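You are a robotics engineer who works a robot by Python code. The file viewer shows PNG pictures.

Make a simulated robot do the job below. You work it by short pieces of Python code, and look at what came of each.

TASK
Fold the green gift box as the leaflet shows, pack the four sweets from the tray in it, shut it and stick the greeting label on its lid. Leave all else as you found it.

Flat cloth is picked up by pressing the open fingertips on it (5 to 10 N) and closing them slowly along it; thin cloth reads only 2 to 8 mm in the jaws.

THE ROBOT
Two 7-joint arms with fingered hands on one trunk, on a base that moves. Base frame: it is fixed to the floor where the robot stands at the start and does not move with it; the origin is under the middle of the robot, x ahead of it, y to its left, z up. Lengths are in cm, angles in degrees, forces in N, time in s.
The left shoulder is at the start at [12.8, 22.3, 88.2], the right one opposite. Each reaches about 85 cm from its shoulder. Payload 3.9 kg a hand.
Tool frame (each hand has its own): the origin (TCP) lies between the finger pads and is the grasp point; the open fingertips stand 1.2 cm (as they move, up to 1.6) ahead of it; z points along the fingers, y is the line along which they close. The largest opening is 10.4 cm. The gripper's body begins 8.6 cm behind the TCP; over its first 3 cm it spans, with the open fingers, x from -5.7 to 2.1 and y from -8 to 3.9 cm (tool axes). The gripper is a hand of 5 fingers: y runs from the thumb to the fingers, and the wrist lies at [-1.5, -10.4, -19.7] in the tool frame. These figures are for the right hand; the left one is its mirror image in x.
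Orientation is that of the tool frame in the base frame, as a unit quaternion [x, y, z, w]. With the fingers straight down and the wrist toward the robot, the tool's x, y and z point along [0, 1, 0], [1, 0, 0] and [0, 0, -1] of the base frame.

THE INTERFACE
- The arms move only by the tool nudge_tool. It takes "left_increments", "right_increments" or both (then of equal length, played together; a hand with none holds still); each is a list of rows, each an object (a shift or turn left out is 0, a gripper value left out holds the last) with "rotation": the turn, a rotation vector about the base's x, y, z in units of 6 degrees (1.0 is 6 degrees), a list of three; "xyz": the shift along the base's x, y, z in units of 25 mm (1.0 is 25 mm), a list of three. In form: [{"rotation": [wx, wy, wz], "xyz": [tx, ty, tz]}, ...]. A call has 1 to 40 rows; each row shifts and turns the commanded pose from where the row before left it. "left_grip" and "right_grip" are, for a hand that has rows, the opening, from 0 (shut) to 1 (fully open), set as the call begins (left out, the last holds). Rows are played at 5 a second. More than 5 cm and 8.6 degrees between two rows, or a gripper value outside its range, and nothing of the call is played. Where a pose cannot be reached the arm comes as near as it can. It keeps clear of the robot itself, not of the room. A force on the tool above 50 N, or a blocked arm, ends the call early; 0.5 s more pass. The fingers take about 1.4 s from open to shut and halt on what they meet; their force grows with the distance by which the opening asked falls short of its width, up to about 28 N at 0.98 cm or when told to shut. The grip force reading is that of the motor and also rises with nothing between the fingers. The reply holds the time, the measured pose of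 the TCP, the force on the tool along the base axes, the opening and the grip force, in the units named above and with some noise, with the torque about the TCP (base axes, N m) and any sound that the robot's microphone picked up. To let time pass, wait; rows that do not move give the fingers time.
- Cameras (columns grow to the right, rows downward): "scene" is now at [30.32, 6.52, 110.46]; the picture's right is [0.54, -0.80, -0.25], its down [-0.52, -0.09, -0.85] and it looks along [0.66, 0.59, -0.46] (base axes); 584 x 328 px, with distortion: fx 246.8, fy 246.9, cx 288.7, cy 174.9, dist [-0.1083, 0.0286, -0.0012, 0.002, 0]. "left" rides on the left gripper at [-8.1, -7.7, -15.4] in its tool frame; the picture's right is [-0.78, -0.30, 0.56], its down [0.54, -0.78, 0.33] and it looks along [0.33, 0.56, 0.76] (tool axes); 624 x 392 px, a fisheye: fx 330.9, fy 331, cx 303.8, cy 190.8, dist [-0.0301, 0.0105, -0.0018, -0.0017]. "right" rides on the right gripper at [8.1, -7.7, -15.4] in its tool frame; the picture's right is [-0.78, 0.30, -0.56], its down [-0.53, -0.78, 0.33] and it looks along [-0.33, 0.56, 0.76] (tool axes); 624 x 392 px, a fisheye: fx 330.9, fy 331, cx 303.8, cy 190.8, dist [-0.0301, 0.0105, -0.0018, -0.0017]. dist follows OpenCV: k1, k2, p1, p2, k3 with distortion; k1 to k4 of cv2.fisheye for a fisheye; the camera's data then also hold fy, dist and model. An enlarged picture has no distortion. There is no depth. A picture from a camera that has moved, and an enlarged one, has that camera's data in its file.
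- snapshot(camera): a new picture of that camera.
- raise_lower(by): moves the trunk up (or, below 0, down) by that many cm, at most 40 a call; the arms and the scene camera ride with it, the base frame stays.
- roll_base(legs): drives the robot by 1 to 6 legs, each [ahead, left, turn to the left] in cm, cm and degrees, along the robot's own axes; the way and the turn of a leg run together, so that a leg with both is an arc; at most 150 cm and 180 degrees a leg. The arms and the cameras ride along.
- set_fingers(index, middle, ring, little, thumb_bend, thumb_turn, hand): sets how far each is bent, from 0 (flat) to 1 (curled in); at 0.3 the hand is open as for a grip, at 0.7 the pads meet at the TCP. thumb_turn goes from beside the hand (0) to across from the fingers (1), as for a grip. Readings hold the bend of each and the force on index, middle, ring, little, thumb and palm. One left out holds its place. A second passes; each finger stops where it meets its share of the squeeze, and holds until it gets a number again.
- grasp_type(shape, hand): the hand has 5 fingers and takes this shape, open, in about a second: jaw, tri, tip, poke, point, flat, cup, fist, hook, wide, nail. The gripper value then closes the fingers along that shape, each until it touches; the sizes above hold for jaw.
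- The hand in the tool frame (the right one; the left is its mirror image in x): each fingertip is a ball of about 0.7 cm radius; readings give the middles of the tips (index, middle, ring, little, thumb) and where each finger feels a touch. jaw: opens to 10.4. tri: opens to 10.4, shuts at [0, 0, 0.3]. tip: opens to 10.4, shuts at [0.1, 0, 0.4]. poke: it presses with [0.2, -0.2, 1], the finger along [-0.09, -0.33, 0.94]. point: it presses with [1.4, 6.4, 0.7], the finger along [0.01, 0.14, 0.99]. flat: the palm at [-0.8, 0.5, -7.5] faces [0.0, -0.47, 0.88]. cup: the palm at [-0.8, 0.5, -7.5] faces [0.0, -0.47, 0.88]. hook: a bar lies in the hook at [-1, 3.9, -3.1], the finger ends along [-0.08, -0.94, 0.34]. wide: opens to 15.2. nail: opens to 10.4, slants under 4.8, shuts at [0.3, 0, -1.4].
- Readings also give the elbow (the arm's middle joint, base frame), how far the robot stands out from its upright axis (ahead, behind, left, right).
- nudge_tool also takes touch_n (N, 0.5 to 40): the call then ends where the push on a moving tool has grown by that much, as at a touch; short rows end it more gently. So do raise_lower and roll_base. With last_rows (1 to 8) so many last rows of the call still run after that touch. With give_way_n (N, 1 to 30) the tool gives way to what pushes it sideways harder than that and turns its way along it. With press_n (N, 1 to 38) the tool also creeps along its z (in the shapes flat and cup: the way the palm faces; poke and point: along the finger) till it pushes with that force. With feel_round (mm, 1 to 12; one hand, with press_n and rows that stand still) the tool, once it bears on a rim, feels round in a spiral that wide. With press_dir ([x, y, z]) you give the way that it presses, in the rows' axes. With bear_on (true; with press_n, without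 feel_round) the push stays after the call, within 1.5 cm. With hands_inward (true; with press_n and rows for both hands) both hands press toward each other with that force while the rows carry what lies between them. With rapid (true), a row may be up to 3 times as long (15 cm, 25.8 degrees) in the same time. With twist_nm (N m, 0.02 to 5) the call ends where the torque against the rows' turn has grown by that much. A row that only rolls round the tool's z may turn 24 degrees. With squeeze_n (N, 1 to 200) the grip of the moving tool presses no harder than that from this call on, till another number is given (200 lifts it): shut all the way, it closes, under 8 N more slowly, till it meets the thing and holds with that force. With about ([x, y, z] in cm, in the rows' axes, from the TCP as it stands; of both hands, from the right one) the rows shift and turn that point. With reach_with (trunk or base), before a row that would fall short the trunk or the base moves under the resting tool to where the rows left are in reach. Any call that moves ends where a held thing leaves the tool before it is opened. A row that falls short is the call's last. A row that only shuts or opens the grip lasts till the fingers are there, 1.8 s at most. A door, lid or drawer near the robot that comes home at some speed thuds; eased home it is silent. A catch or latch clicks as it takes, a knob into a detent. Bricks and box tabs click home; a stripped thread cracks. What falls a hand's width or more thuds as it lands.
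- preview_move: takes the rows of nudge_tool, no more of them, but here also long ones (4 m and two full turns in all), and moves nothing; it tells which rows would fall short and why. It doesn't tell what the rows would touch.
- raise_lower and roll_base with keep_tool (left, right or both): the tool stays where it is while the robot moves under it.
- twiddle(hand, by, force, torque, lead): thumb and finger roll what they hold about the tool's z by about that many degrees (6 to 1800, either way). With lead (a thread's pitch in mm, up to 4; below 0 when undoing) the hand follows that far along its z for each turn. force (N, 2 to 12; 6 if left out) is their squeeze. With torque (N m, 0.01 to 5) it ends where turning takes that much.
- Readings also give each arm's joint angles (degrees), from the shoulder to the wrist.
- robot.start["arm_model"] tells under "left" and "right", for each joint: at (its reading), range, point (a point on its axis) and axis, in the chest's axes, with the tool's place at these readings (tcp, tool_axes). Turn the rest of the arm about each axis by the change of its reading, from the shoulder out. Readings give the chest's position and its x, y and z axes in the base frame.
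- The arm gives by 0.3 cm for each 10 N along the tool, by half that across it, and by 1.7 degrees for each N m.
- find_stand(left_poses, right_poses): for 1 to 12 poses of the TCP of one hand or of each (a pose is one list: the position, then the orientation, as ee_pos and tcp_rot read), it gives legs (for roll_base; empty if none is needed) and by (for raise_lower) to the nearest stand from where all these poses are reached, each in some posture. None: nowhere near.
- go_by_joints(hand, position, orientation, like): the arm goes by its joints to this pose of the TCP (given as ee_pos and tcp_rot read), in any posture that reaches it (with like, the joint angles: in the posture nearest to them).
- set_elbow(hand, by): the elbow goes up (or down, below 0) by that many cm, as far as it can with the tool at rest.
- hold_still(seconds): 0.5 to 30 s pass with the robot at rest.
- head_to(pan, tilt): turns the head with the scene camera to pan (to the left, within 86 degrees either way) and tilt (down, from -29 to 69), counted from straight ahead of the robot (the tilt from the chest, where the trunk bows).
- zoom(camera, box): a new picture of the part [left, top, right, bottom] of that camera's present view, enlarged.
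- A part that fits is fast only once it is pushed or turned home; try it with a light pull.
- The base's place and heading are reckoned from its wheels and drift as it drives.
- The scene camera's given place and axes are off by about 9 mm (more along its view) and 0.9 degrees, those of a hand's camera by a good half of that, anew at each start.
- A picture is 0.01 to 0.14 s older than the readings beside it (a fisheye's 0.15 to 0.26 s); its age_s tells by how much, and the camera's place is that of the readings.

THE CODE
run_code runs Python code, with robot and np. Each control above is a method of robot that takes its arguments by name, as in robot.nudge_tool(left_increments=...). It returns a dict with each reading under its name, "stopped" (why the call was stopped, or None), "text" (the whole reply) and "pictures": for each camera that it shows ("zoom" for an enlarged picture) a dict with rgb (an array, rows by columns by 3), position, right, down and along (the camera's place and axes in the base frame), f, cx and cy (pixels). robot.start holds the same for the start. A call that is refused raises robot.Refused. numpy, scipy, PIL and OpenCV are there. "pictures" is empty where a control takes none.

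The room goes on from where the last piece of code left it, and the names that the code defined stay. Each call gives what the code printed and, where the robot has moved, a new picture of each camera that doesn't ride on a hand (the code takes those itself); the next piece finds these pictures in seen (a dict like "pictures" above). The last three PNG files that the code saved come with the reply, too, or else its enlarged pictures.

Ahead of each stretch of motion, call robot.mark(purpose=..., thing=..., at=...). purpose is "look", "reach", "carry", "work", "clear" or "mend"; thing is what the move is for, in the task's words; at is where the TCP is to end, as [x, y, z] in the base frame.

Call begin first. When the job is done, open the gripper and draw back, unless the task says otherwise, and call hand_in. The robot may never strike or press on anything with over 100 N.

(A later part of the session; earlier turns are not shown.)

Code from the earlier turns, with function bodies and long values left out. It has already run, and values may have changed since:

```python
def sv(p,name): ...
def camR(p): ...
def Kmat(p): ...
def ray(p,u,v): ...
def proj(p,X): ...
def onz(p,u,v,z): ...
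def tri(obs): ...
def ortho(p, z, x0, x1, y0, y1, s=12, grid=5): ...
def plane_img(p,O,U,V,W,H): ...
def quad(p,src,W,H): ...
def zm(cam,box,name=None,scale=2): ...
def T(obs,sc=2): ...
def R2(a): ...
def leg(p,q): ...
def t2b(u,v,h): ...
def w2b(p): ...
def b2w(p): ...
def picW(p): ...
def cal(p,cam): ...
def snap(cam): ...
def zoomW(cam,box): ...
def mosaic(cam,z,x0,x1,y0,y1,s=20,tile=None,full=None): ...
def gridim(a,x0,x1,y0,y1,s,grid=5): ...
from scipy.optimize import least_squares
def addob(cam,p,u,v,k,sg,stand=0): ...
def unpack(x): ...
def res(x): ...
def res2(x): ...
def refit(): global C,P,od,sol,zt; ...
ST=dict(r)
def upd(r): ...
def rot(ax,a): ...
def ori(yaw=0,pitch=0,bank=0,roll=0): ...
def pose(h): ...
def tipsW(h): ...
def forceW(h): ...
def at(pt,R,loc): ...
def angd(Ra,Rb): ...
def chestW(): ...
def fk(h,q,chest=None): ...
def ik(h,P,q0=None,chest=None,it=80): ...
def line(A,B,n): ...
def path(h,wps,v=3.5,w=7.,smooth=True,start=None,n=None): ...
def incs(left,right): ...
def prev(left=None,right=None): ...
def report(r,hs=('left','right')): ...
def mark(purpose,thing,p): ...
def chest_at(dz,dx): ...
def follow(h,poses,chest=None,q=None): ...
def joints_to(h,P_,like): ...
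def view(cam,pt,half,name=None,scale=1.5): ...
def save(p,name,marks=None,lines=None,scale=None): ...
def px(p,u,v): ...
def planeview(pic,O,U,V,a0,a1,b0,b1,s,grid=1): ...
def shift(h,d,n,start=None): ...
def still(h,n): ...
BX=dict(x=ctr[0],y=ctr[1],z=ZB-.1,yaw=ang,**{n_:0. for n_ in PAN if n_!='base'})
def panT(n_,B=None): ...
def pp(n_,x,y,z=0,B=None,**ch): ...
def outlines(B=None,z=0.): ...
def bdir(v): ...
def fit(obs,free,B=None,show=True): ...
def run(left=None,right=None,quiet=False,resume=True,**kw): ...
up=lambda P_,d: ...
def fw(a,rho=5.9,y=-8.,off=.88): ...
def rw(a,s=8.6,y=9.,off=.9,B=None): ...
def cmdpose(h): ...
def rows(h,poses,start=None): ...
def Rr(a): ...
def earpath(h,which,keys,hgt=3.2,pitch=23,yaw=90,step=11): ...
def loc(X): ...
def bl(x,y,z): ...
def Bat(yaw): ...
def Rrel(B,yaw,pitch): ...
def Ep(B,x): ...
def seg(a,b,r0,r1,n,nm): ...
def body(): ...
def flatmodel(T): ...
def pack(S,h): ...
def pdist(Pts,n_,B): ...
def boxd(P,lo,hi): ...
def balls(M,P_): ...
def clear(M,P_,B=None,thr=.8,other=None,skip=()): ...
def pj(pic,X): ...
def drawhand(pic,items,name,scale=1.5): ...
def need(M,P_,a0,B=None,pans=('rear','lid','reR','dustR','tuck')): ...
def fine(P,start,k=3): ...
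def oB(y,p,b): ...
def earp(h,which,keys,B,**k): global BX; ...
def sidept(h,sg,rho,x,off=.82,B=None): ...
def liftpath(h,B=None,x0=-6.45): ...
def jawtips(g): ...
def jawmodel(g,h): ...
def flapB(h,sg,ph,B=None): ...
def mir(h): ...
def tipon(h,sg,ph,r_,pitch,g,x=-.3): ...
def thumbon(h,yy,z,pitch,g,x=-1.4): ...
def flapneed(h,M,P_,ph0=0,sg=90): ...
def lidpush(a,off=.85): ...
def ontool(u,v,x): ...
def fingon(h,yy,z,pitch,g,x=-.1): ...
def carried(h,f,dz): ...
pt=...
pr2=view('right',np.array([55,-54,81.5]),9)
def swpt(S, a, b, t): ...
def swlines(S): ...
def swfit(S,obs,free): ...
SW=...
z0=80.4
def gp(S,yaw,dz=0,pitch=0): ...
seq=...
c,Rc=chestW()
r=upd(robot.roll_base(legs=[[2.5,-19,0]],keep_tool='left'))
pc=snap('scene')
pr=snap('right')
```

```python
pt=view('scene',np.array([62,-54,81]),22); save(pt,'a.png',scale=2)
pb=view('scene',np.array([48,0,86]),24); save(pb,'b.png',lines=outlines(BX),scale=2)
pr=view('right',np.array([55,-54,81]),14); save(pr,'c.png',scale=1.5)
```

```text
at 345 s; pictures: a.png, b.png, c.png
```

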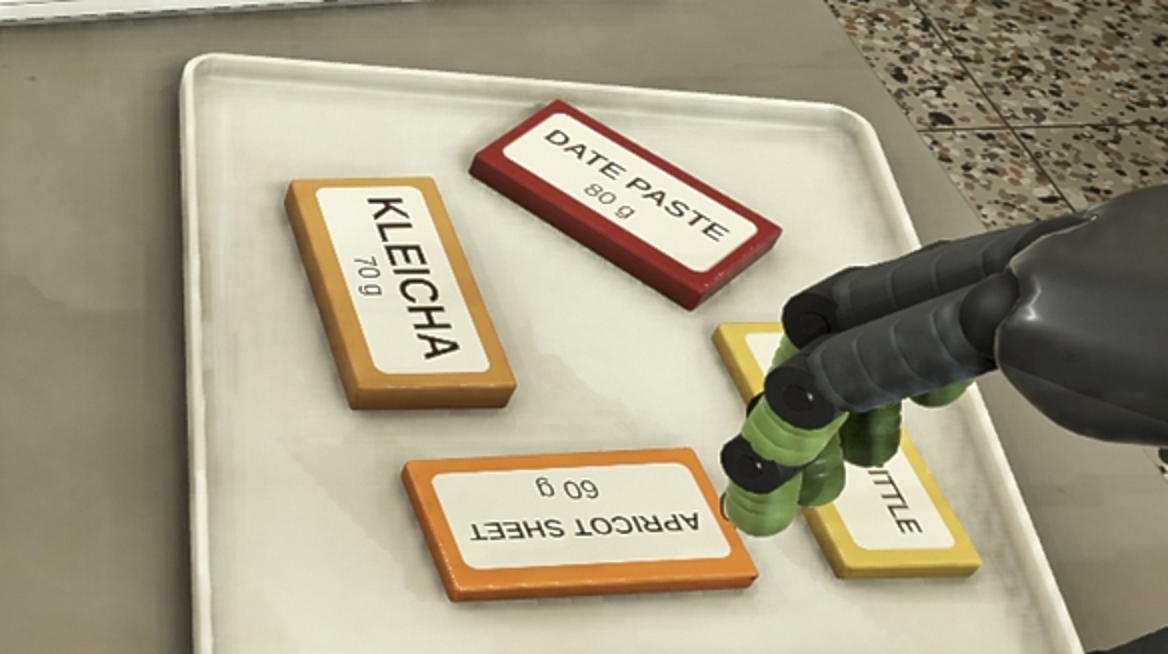

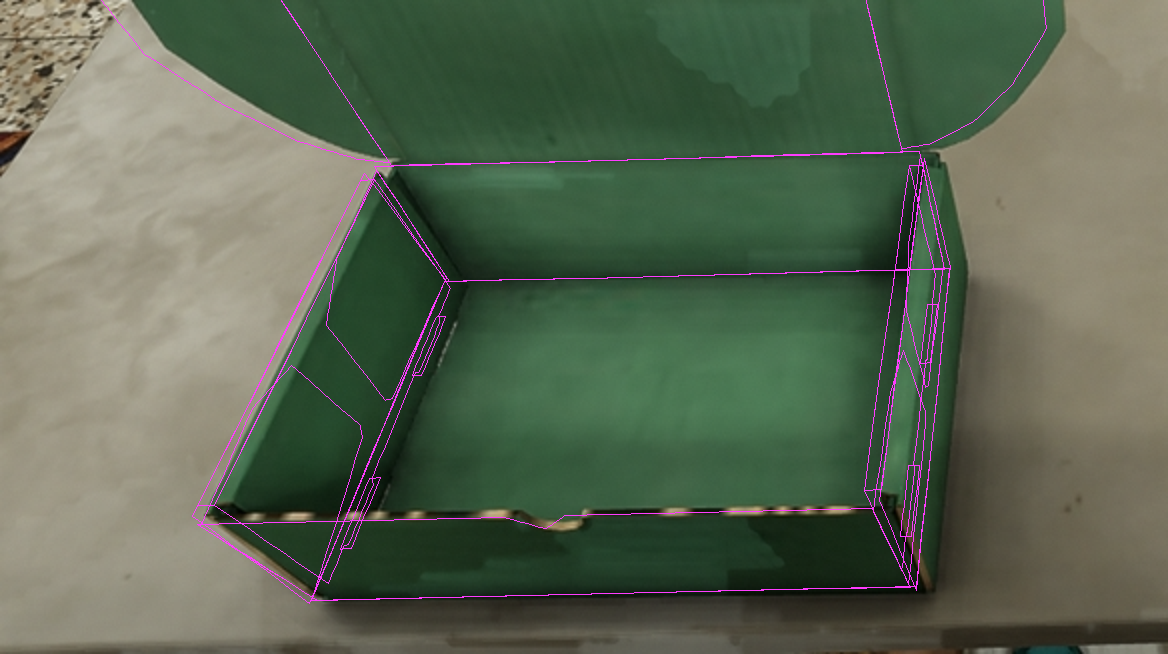

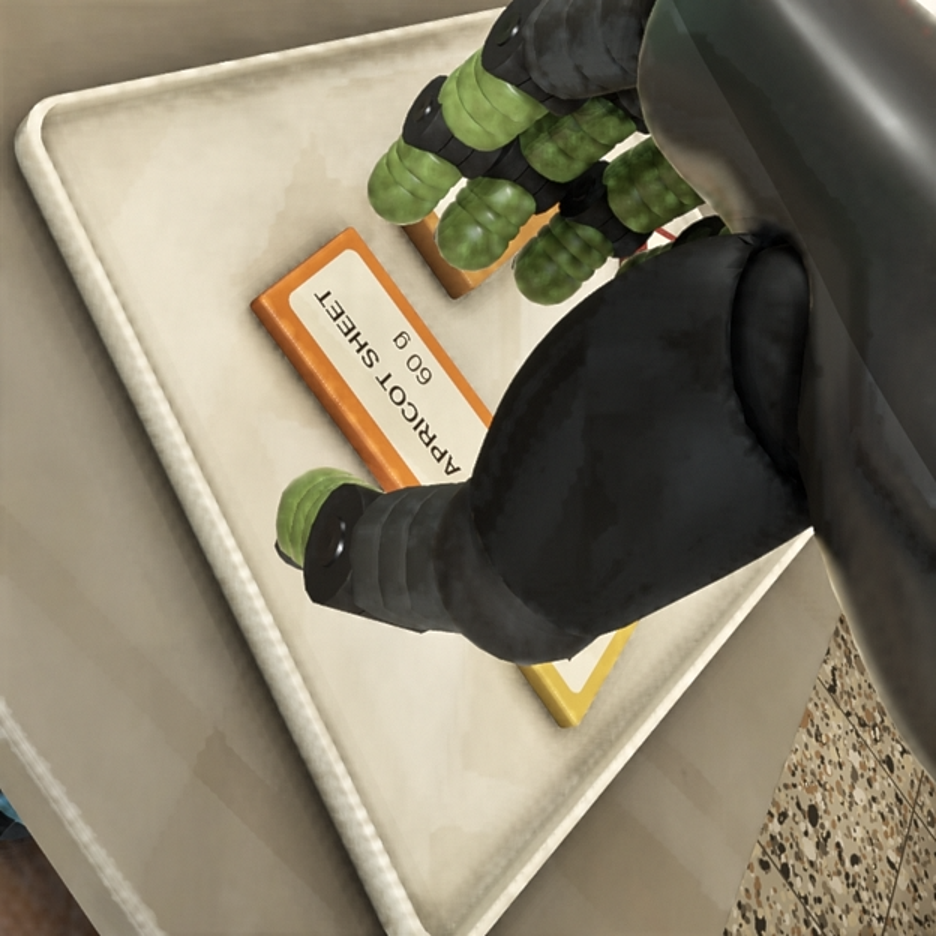

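```python
F6=['x','y','ang','L','W']
swfit(SW['kle'],[(px(pt,290,180),1,1,1),(px(pt,432,177),1,-1,1),(px(pt,516,389),-1,-1,1),(px(pt,356,391),-1,1,1),(px(pt,351,409),-1,1,0),(px(pt,506,407),-1,-1,0)],F6+['H'])
swfit(SW['apr'],[(px(pt,406,462),1,-1,1),(px(pt,692,447),-1,-1,1),(px(pt,759,575),-1,1,1),(px(pt,455,588),1,1,1),(px(pt,451,602),1,1,0),(px(pr,351,227),1,-1,1),(px(pr,249,303),1,1,0)],F6+['H'])
swfit(SW['date'],[(px(pt,558,99),1,-1,1),(px(pt,476,155),1,1,1),(px(pt,782,230),-1,-1,1),(px(pt,701,291),-1,1,1),(px(pt,692,310),-1,1,0),(px(pt,469,173),1,1,0)],F6+['H'])
swfit(SW['ses'],[(px(pt,720,323),1,1,1),(px(pt,981,563),-1,-1,1),(px(pt,846,565),-1,1,1),(px(pt,838,578),-1,1,0),(px(pt,972,575),-1,-1,0),(px(pr,575,726),-1,-1,1)],F6+['H'])
print([np.round(onz(*px(pt,u,v),81.8),1) for u,v in((1040,570),(1000,470),(905,225))],[np.round(onz(*px(pr,u,v),81.8),1) for u,v in((600,790),(740,615))],[np.round(onz(*px(pr,u,v),80.4),1) for u,v in((560,800),(680,640))])
fit([(px(pb,931,591),'sideR',-8,-12.15),(px(pb,898,506),'sideR',-8,-19.95),(px(pb,206,516),'sideL',-8,19.95),(px(pb,943,163),'sideR',8,-19.95),(px(pb,377,172),'sideL',8,19.95),(px(pb,562,526),'front',-14.5,0),(px(pb,936,154),'rear',15.65,-11.9),(px(pb,395,162),'rear',15.65,11.9),(px(pb,323,597),'sideL',-8,12.15)],['x','y','yaw','front','rear'])
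def gW(w): return (w+.25)/10.4
S=SW['kle']; G=(np.array([S['x']-.3,S['y'],81.75]),ori(S['ang']+90,0))
pre=(G[0]+[0,0,7],G[1])
P=path('right',[(np.array([54,-47.5,95.]),ori(62,6)),pre],v=3.6); pv=prev(right=P)
if 'every row' in pv['text']:
    mark('reach','sweet (Kleicha)',G[0])
    r=run(right=P,right_grip=gW(S['W']+1.8)); print(ST['right_fingertips'],ST['right_joint angles'])
    pr=snap('right'); save(pr,'a.png',lines=[l for S_ in SW.values() for l in swlines(S_)],scale=2)
```

```text
{'x': 64.51, 'y': -48.71, 'ang': -1.17, 'L': 11.06, 'W': 5.52, 'H': 0.96, 'z': 80.4} [0.02 0.02 0.01 0.04 0.04 0.01]
{'x': 53.53, 'y': -51.82, 'ang': 91.47, 'L': 9.86, 'W': 5.35, 'H': 0.65, 'z': 80.4} [0.04 0.02 0.02 0.03 0.08 0.03 0.08]
{'x': 68.92, 'y': -58.78, 'ang': 36.77, 'L': 9.8, 'W': 5.3, 'H': 0.95, 'z': 80.4} [0.03 0.03 0.04 0.04 0.03 0.02]
{'x': 56.65, 'y': -61.96, 'ang': -0.57, 'L': 10.85, 'W': 4.3, 'H': 0.66, 'z': 80.4} [0.01 0.   0.03 0.03 0.05 0.04]
[array([ 50.4, -65.1,  81.8]), array([ 54.4, -65.8,  81.8]), array([ 66.2, -68. ,  81.8])] [array([ 50. , -65.4,  81.8]), array([ 60.2, -67.1,  81.8])] [array([ 49.6, -65.2,  80.4]), array([ 58.2, -66.3,  80.4])]
{'x': 46.54, 'y': -0.64, 'yaw': -0.62, 'front': 88.23, 'rear': 85.02} res [0.14 0.11 0.12 0.12 0.19 0.01 0.07 0.09 0.18]
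PREVIEW every row is in reach
right fingertips at the last pose, as now bent (base frame): [[128.9, 38.4, 88.3], [128.4, 40.0, 88.3], [127.8, 41.6, 88.7], [127.2, 42.9, 89.9], [134.6, 40.7, 88.4]]
t 347.4 stopped: None
  >> right joints allow a turn about the tool's z of: [230.0, -20.0]
  >> stops so far: 1, the hardest at 54 N
  right p [ 64.4  -48.65  88.52] z [-0.  0. -1.] y [0.02 1.   0.  ] F [-0.26  0.5   0.9 ] w 7.44 ff [0.0, 0.0, 0.1, 0.0, 0.0, 0.0]
[[0.58, 4.47, 0.45], [-1.1, 4.54, 0.43], [-2.74, 4.62, 0.02], [-4.26, 4.69, -1.41], [0.04, -4.57, 0.28]] [102.0, 38.2, -103.9, 50.2, 136.1, -78.5, -83.3]
at 347 s; pictures: scene, a.png
```

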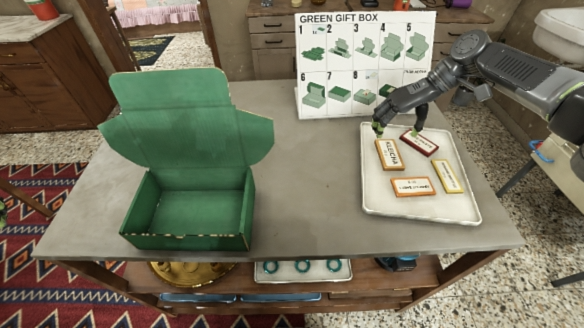

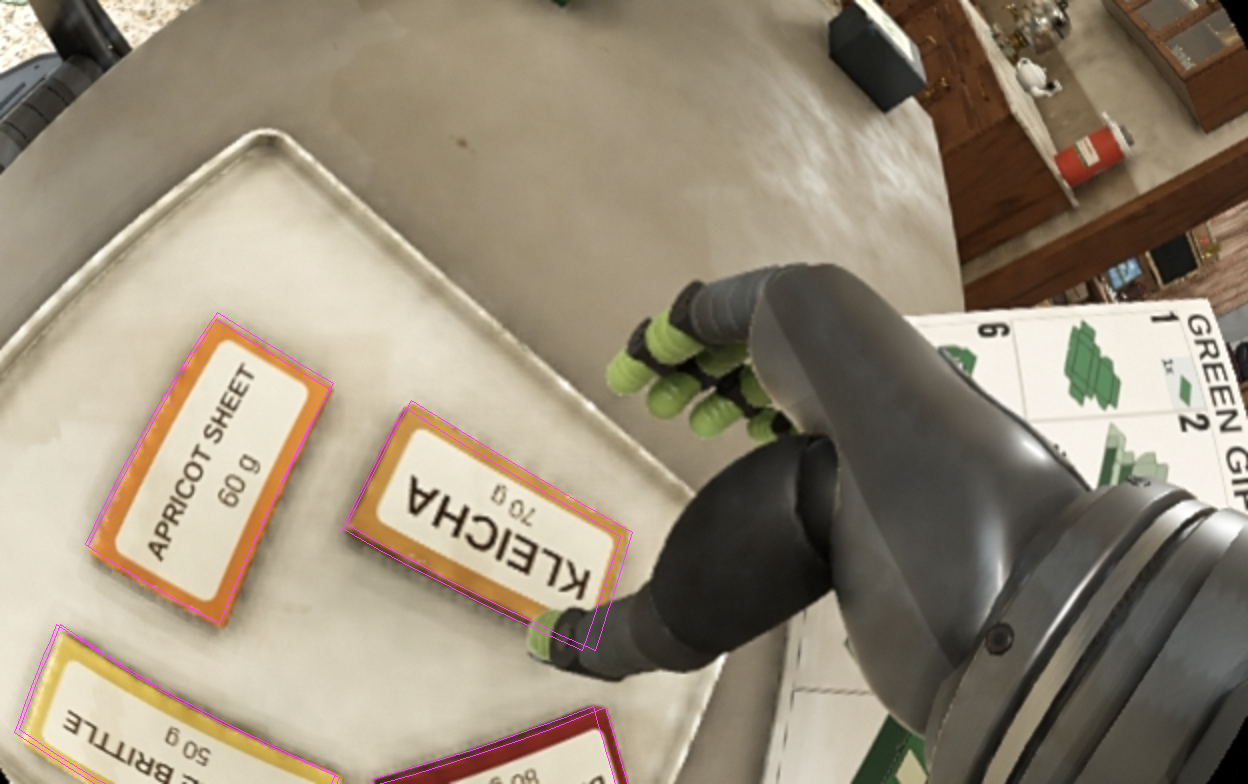

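```python
S=SW['kle']; G=(np.array([S['x']-.4,S['y']-.05,81.75]),ori(S['ang']+90,0))
r=run(right=path('right',[(G[0]+[0,0,1.5],G[1])],v=2.2),quiet=True)
r=run(right=line(pose('right'),(G[0]+[0,0,-.6],G[1]),7),touch_n=2.5); print(tipsW('right'))
```

```text
t 351.4 stopped: stopped in row 7 (right hand): the force on the tool changed by as much as was asked; the commanded pose now lies on the row's line, as far along as the tool got
  >> right_touch: [-, [-0.93, 4.58, 1.19], -, -, -]
  >> right joints allow a turn about the tool's z of: [60.0, -20.0]
  >> stops so far: 1, the hardest at 54 N
  >> stopped in row 7 (right hand): the force on the tool changed by as much as was asked; the commanded pose now lies on the row's line, as far along as the tool got
  right p [ 63.94 -48.65  81.52] z [ 0.  0. -1.] y [0.01 1.   0.  ] F [ 0.14 -0.88  1.1 ] w 7.45 ff [0.0, 1.6, 0.0, 0.0, 0.0, 0.0]
[[ 63.42 -44.18  81.07]
 [ 65.1  -44.13  81.09]
 [ 66.74 -44.07  81.5 ]
 [ 68.26 -44.02  82.93]
 [ 63.83 -53.22  81.24]]
at 351 s; pictures: scene
```

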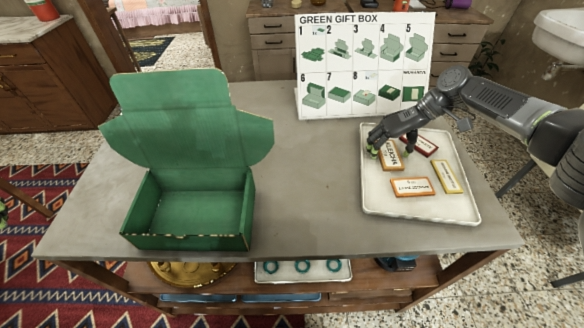

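```python
r=run(right=still('right',5),right_grip=0.,squeeze_n=12); print(ST['right_fingertips'])
if ST['right_gripper_width']>4.5:
    mark('carry','sweet (Kleicha)',pp('base',.3,4.1,1.3))
    r=run(right=path('right',[up(pose('right'),np.array([0,0,3.5]))],v=1.2)+[up(pose('right'),np.array([0,0,3.5]))]*2,resume=False)
    pr=snap('right'); save(pr,'a.png',scale=2)
    pt=view('scene',np.array([62,-52,83]),18); save(pt,'b.png',scale=2)
```

```text
t 353.4 stopped: None
  >> left_mean force: [0.22, -0.17, -0.2]
  >> right_mean force: [-0.14, -0.09, 1.45]
  >> right_touch: [[0.6, 2.59, 0.4], [-1.01, 2.67, 0.66], [-2.88, 2.55, -0.03], -, [0.0, -3.01, 0.31]]
  >> right joints allow a turn about the tool's z of: [60.0, -20.0]
  >> stops so far: 1, the hardest at 54 N
  right p [ 63.92 -48.66  81.52] z [-0. -0. -1.] y [ 0.01  1.   -0.  ] F [-0.67  0.53  1.4 ] w 4.95 ff [5.7, 4.5, 1.6, 0.0, 11.1, 0.0]
[[0.56, 3.16, 0.34], [-1.15, 3.16, 0.48], [-2.74, 3.09, -0.02], [-4.14, 2.82, -1.17], [0.05, -3.48, 0.33]]
t 355.0 stopped: None
  >> left_mean force: [-0.24, -0.32, -0.17]
  >> right_mean force: [0.12, 0.19, -0.53]
  >> right_touch: [[0.62, 2.57, 0.37], [-1.08, 2.54, 0.41], [-2.79, 2.5, 0.02], -, [-0.02, -3.04, 0.33]]
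  >> right joints allow a turn about the tool's z of: [60.0, -20.0]
  >> stops so far: 1, the hardest at 54 N
  right p [ 64.08 -48.87  85.1 ] z [-0. -0. -1.] y [ 0.01  1.   -0.  ] F [-0.13  0.25 -0.1 ] w 4.86 ff [5.7, 4.0, 1.8, 0.0, 11.5, 0.1]
at 355 s; pictures: scene, a.png, b.png
```

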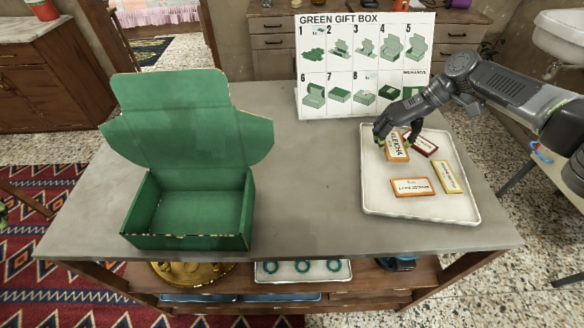

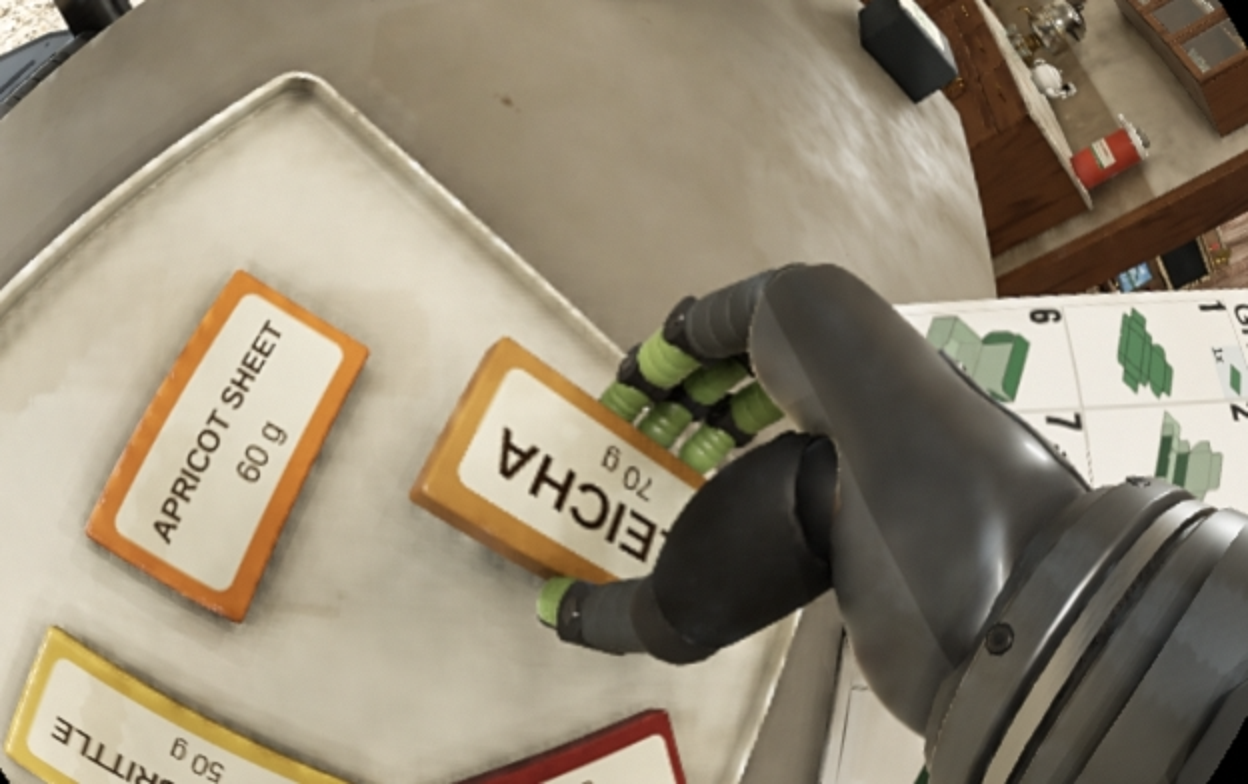

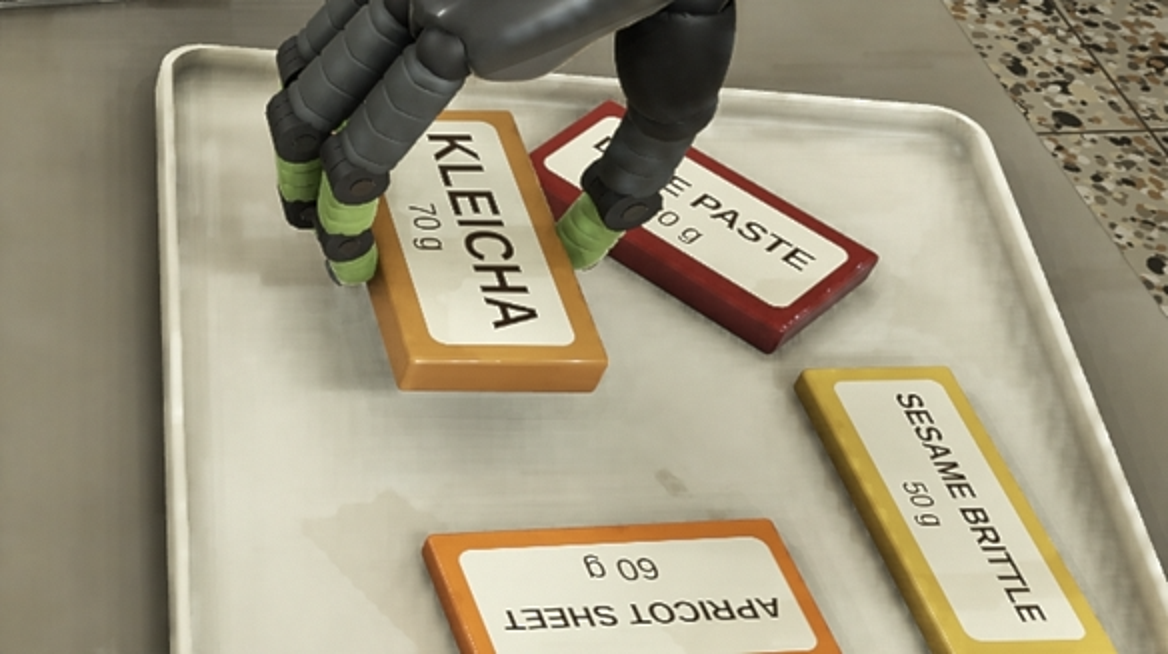

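```python
def boxpose(x,y,z): return (pp('base',x,y,z),rot('z',BX['yaw'])@ori(90,0))
def held(S,off):
    pts=[(np.array([off[0]+a,off[1]+b,.7]),.6,'sweet') for a in np.linspace(-S['L']/2+.5,S['L']/2-.5,7) for b in(-S['W']/2+.5,S['W']/2-.5)]
    M=jawmodel(S['W']/10.4,'right'); return (np.vstack([M[0],[p[0] for p in pts]]),np.r_[M[1],[p[1] for p in pts]],M[2]+[p[2] for p in pts])
M=held(SW['kle'],(-.6,-.2))
W=[(np.array([56,-41,90.]),ori(89,0)),boxpose(.2,-22,11.6),boxpose(0,-1,11.3),boxpose(0,4.3,8),boxpose(0,4.3,2.3)]
P=path('right',W,v=3.6)
for x in P:
    c_=clear(M,x,thr=1.2)
    if c_: print(np.round(x[0],1),c_)
pv=prev(right=P)
```

```text
[46.6  3.7 85.2] ['spineL/middle 1.1-', 'inL/middle 1.1-']
[46.6  3.7 82.5] ['base/middletip 0.7+', 'reL/middle 1.2+', 'inL/middle 1.0-', 'table/middletip 0.9']
PREVIEW every row is in reach
right fingertips at the last pose, as now bent (base frame): [[84.3, 5.3, 82.1], [83.8, 7.0, 82.1], [83.4, 8.6, 82.5], [83.3, 10.0, 83.7], [90.4, 7.8, 82.2]]
at 355 s; pictures: scene
```

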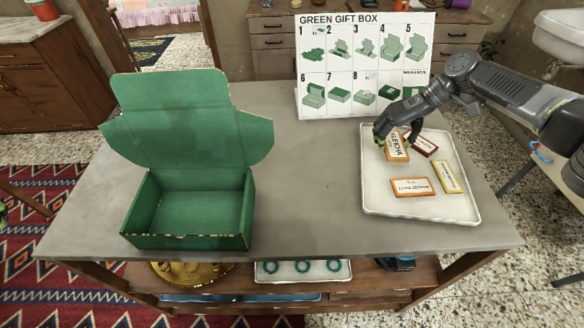

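```python
r=run(right=P,resume=False)
if not r['stopped']:
    r=run(right=line(pose('right'),boxpose(0,4.3,.7),5),touch_n=2.5,resume=False)
    pb=view('scene',np.array([47,0,85]),20); save(pb,'a.png',lines=outlines(BX),scale=2)
    pr=snap('right'); save(pr,'b.png',scale=1.5)
```

```text
t 360.7 stopped: None
  >> right_touch: [[0.58, 2.58, 0.43], [-1.1, 2.57, 0.33], [-2.82, 2.54, -0.06], -, [0.02, -2.99, 0.28]]
  >> right joints allow a turn about the tool's z of: [70.0, -40.0]
  >> stops so far: 1, the hardest at 54 N
  right p [46.55  3.72 82.37] z [-0.    0.01 -1.  ] y [0.02 1.   0.01] F [ 0.74 -0.97 -0.9 ] w 4.83 ff [5.5, 4.7, 1.2, 0.0, 11.5, 0.0]
t 362.4 stopped: stopped in row 5 (right hand): the force on the tool changed by as much as was asked; the commanded pose now lies on the row's line, as far along as the tool got
  >> right_touch: [[0.53, 2.65, 0.36], [-1.08, 2.51, 0.37], [-2.79, 2.47, 0.0], -, [-0.01, -2.99, 0.25]]
  >> right joints allow a turn about the tool's z of: [80.0, -40.0]
  >> stops so far: 1, the hardest at 54 N
  >> stopped in row 5 (right hand): the force on the tool changed by as much as was asked; the commanded pose now lies on the row's line, as far along as the tool got
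  right p [46.58  4.06 81.65] z [-0. -0. -1.] y [ 0.01  1.   -0.  ] F [ 0.31  0.64 -0.4 ] w 4.83 ff [5.9, 4.5, 1.3, 0.1, 11.4, 0.1]
at 362 s; pictures: scene, a.png, b.png
```

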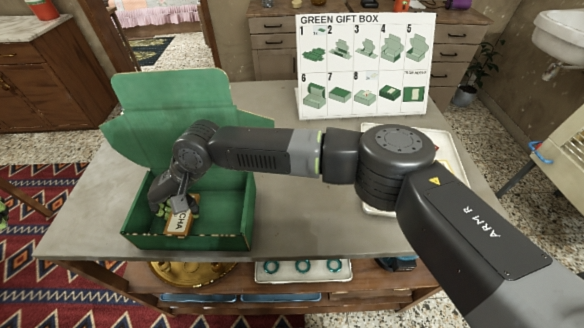

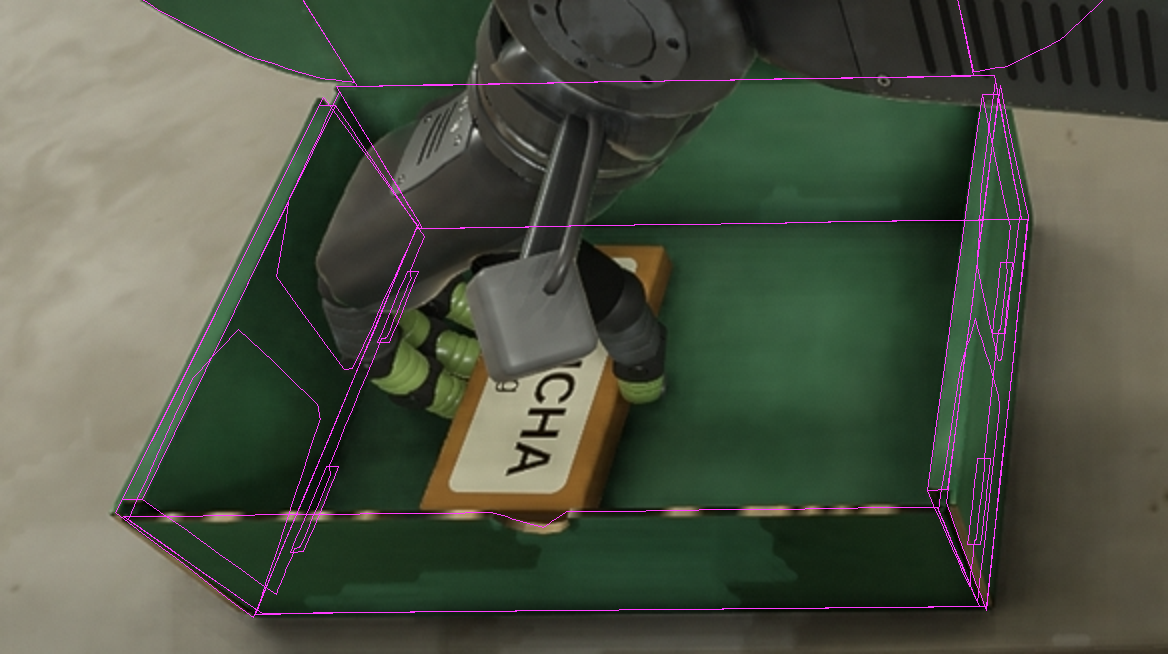

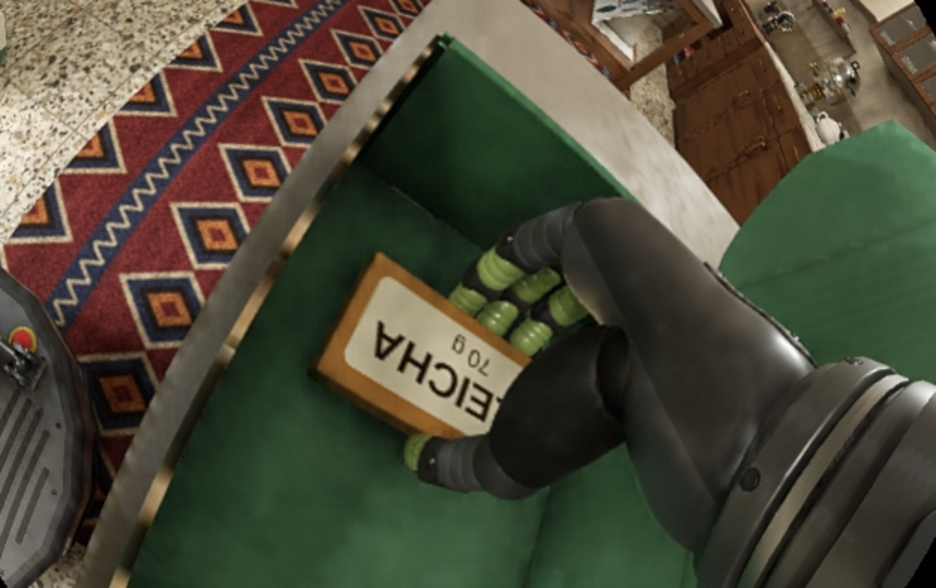

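```python
def release_out(w,ztop=10.8):
    p0,R0=pose('right'); L=loc(p0[None])[0]
    P=[(p0,R0)]*2+path('right',[(p0+[0,0,2.5],R0),boxpose(0,L[1]*.75,ztop)],v=2.8)
    mark('clear','sweet',P[-1][0]); return run(right=P,right_grip=w/10.4,quiet=True)
r=release_out(5.9); print(ST['right_gripper_width'])
S=SW['apr']; G=(np.array([S['x'],S['y']+.4,81.55]),ori(S['ang']-90,0))
W=[(pp('base',.3,-16,11.3),ori(78,0)),(np.array([51,-38,90.]),ori(28,0)),(G[0]+[0,0,5],G[1])]
P=path('right',W,v=3.8)
for x in P:
    c_=clear(jawmodel(.68,'right'),x,thr=1.2)
    if c_: print(np.round(x[0],1),c_)
pv=prev(right=P+[G])
if 'every row' in pv['text']:
    mark('reach','sweet (apricot sheet)',G[0])
    r=run(right=P,right_grip=gW(S['W']+1.4)); print(ST['right_joint angles'])
    pr=snap('right'); save(pr,'a.png',lines=[l for k,S_ in SW.items() if k!='kle' for l in swlines(S_)],scale=2)
```

```text
5.88
PREVIEW every row is in reach
right fingertips at the last pose, as now bent (base frame): [[135.8, 33.7, 81.1], [137.4, 34.3, 81.1], [138.9, 34.9, 81.5], [140.3, 35.6, 82.7], [138.8, 26.9, 81.2]]
t 369.2 stopped: None
  >> right joints allow a turn about the tool's z of: [130.0, -200.0]
  >> stops so far: 1, the hardest at 54 N
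  right p [ 53.72 -51.53  86.53] z [ 0. -0. -1.] y [1.   0.02 0.  ] F [ 0.67 -0.21 -0.2 ] w 7.02 ff [0.0, 0.0, 0.1, 0.1, 0.0, 0.0]
[91.6, 70.2, -90.1, 118.2, 56.2, -63.3, 54.2]
at 369 s; pictures: scene, a.png
```

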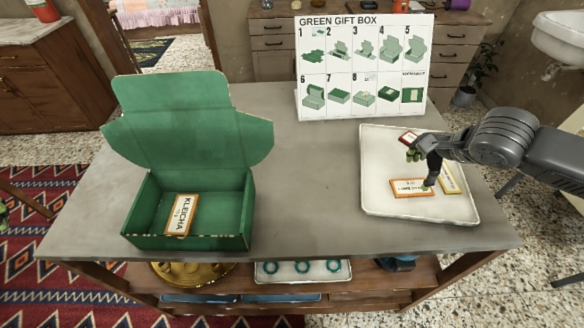

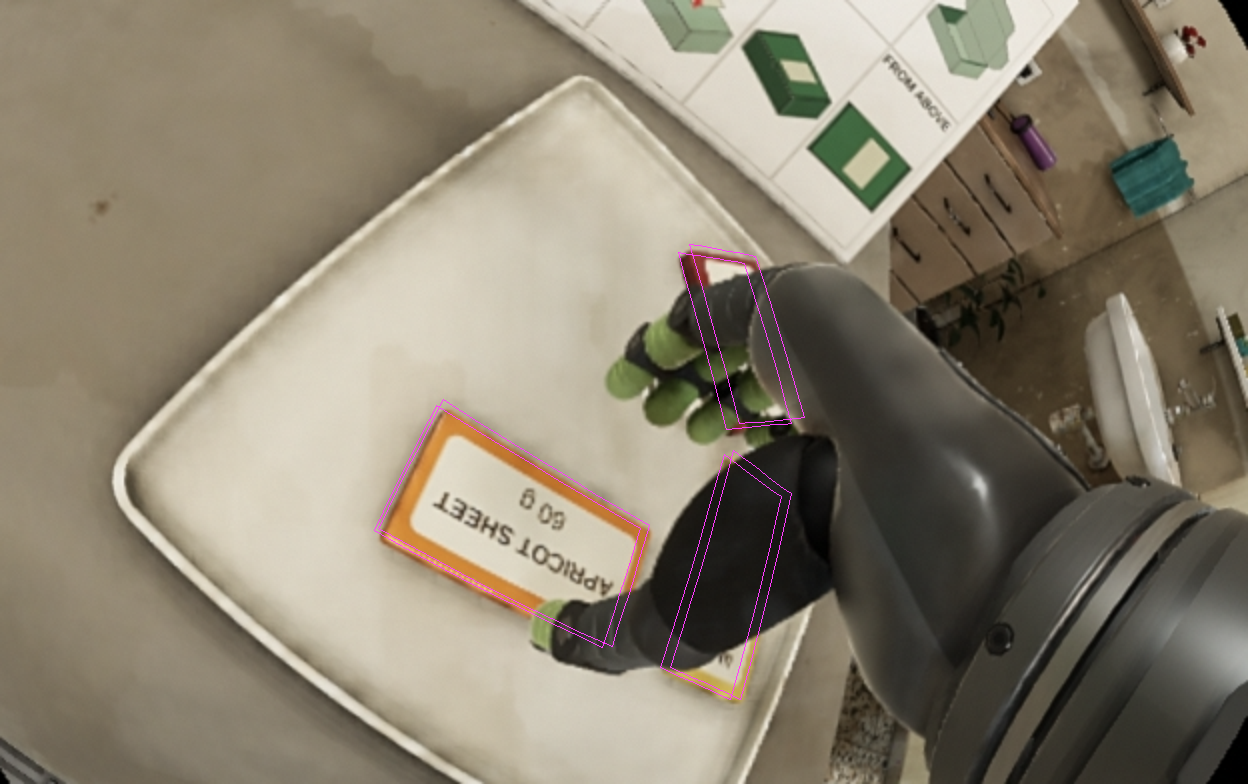

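```python
def pick(G,name,dest):
    r=run(right=path('right',[(G[0]+[0,0,1.0],G[1])],v=2.2),quiet=True)
    r=run(right=line(pose('right'),(G[0]+[0,0,-.8],G[1]),6),touch_n=2.5,quiet=True); print(np.round(tipsW('right'),2))
    r=run(right=still('right',5),right_grip=0.,squeeze_n=12,press_n=3); 
    if ST['right_gripper_width']>3.2:
        mark('carry',name,dest); t=up(pose('right'),np.array([0,0,3.5]))
        r=run(right=path('right',[t],v=1.2)+[t],resume=False)
    return r
G=(np.array([S['x']-.1,S['y']+.3,81.55]),ori(S['ang']-90,1))
r=pick(G,'sweet (apricot sheet)',pp('base',0,-3.6,1.3))
pr=snap('right'); save(pr,'a.png',scale=1.5)
pt=view('scene',np.array([55,-52,84]),16); save(pt,'b.png',scale=1.5)
```

```text
t 371.9 stopped: stopped in row 6 (right hand): the force on the tool changed by as much as was asked; the commanded pose now lies on the row's line, as far along as the tool got
  >> right joints allow a turn about the tool's z of: [130.0, -200.0]
  >> stops so far: 1, the hardest at 54 N
  >> stopped in row 6 (right hand): the force on the tool changed by as much as was asked; the commanded pose now lies on the row's line, as far along as the tool got
  right p [ 53.39 -51.42  81.77] z [ 0.02  0.   -1.  ] y [1.   0.02 0.02] F [-1.01  0.12 -0.3 ] w 7.02 ff [0.0, 0.0, 0.0, 0.0, 0.0, 0.0]
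[[ 57.6  -50.72  81.49]
 [ 57.62 -52.38  81.39]
 [ 57.79 -54.01  81.91]
 [ 57.83 -55.64  83.19]
 [ 49.14 -51.55  81.35]]
t 374.5 stopped: None
  >> left_mean force: [0.06, 0.21, -0.05]
  >> right_mean force: [0.33, -0.22, 3.6]
  >> right_touch: [[0.59, 2.57, 0.41], [-1.11, 2.63, 0.43], [-2.7, 2.44, 0.47], -, [0.08, -2.94, 0.37]]
  >> right joints allow a turn about the tool's z of: [130.0, -200.0]
  >> stops so far: 1, the hardest at 54 N
  right p [ 53.36 -51.51  81.74] z [ 0.02  0.   -1.  ] y [1.   0.02 0.02] F [-0.57  0.18  1.3 ] w 4.84 ff [6.3, 3.6, 2.1, 0.2, 12.2, 0.0]
t 376.0 stopped: None
  >> right_touch: [[0.58, 2.66, 0.52], [-1.07, 2.63, 0.58], [-3.02, 2.63, 0.65], -, [0.03, -2.84, 0.19]]
  >> right joints allow a turn about the tool's z of: [130.0, -200.0]
  >> stops so far: 1, the hardest at 54 N
  right p [ 53.43 -51.37  85.18] z [ 0.02  0.   -1.  ] y [1.   0.02 0.02] F [-0.11  0.98 -0.4 ] w 4.76 ff [5.8, 3.5, 1.1, 0.0, 10.8, 0.0]
at 376 s; pictures: scene, a.png, b.png
```

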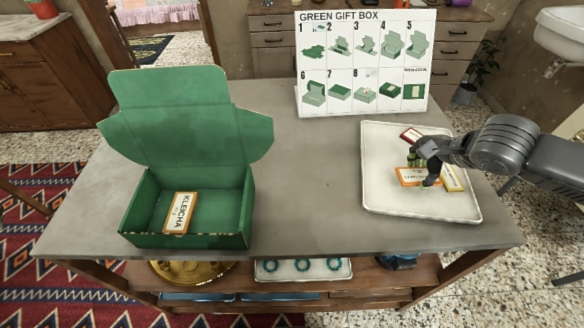

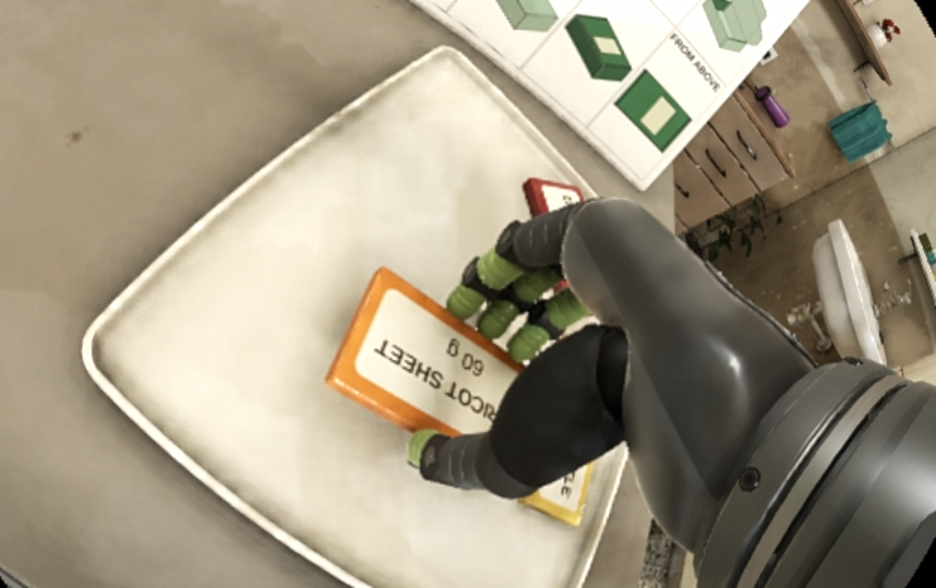

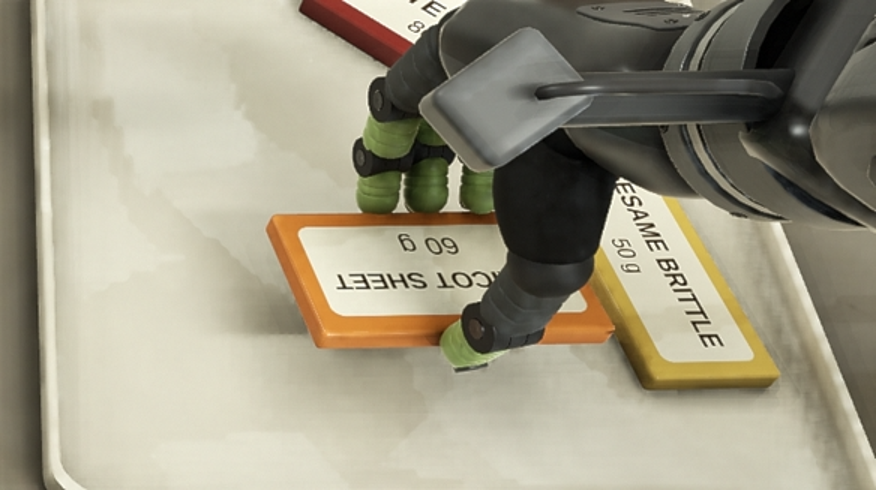

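```python
M=held(SW['apr'],(-.3,-.1))
W=[(np.array([51,-40,89.5]),ori(25,1)),(pp('base',.3,-21,11.4),ori(74,1)),boxpose(0,-6,11.2),boxpose(.2,-3.2,8),boxpose(.2,-3.2,2.3)]
P=path('right',W,v=3.0,w=6)
for x in P:
    c_=clear(M,x,thr=1.0)
    if c_: print(np.round(x[0],1),c_)
pv=prev(right=P)
if 'every row' in pv['text']:
    r=run(right=P,resume=False)
    if not r['stopped']:
        r=run(right=line(pose('right'),boxpose(.2,-3.2,.7),5),touch_n=2.5,resume=False,quiet=True)
    pb=view('scene',np.array([47,0,85]),20); save(pb,'a.png',scale=2)
    pr=snap('right'); save(pr,'b.png',scale=1.5)
```

```text
[46.7 -3.9 82.5] ['base/middletip 0.7+', 'table/middletip 0.9']
PREVIEW every row is in reach
right fingertips at the last pose, as now bent (base frame): [[91.7, 7.8, 81.9], [91.2, 9.4, 81.9], [91.1, 11.0, 82.3], [90.6, 12.6, 83.5], [97.7, 10.3, 82.0]]
t 379.1 stopped: stopped in row 14 (right hand): the held thing left the tool; the commanded pose is now the measured one
  >> right joints allow a turn about the tool's z of: [150.0, -180.0]
  >> stops so far: 1, the hardest at 54 N
  >> stopped in row 14 (right hand): the held thing left the tool; the commanded pose is now the measured one
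  right p [ 46.95 -25.62  91.59] z [ 0.01  0.02 -1.  ] y [0.43 0.9  0.02] F [ 0.65 -1.26 -0.7 ] w 2.19 ff [0.0, 0.1, 0.1, 0.0, 0.0, 0.0]
at 380 s; pictures: scene, a.png, b.png
```

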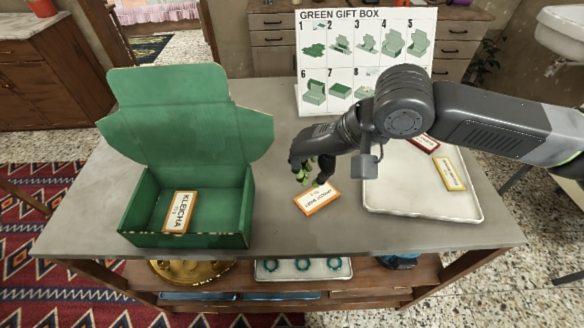

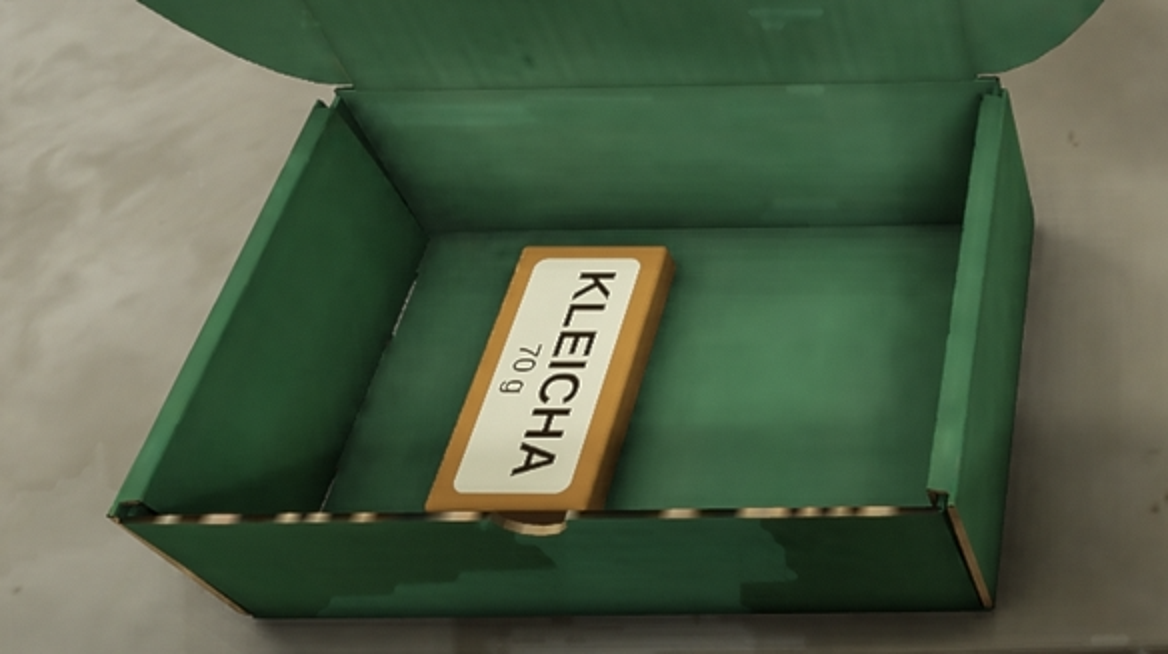

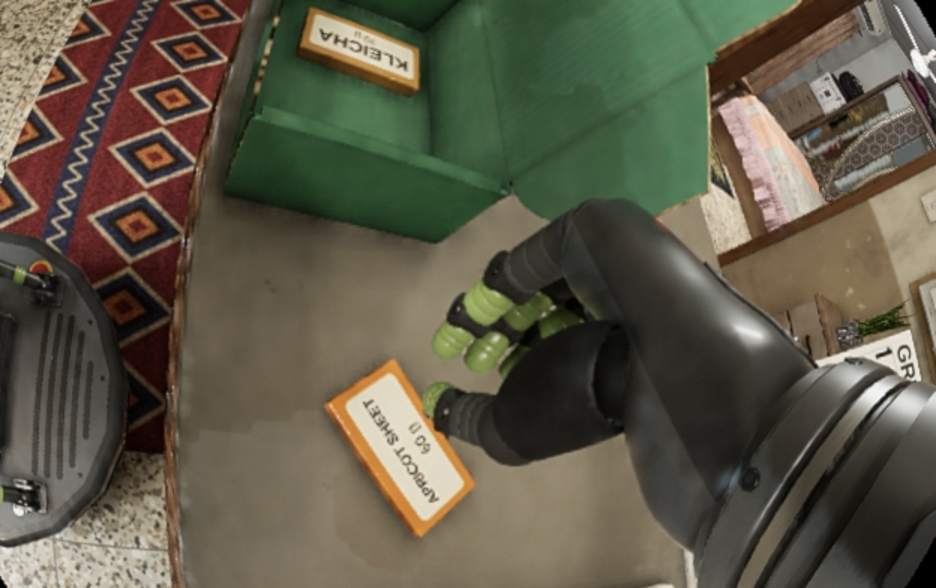

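```python
mark('mend','sweet (apricot sheet)',[49,-31,81.5])
r=upd(robot.grasp_type(shape='tri',hand='right')); print(ST['right_fingertips'],ST['right_bend'])
pr=view('right',np.array([48,-30,80.5]),9); save(pr,'a.png',scale=1.5)
pt=view('scene',np.array([48,-30,80.5]),12); save(pt,'b.png',scale=2)
```

```text
[[0.94, 5.52, 0.36], [-0.92, 5.79, 0.4], [-2.47, -0.73, -5.27], [-3.54, -0.91, -5.79], [-0.03, -5.69, 0.24]] [0.32, 0.31, 0.93, 0.94, 0.32, 0.97]
at 381 s; pictures: scene, a.png, b.png
```

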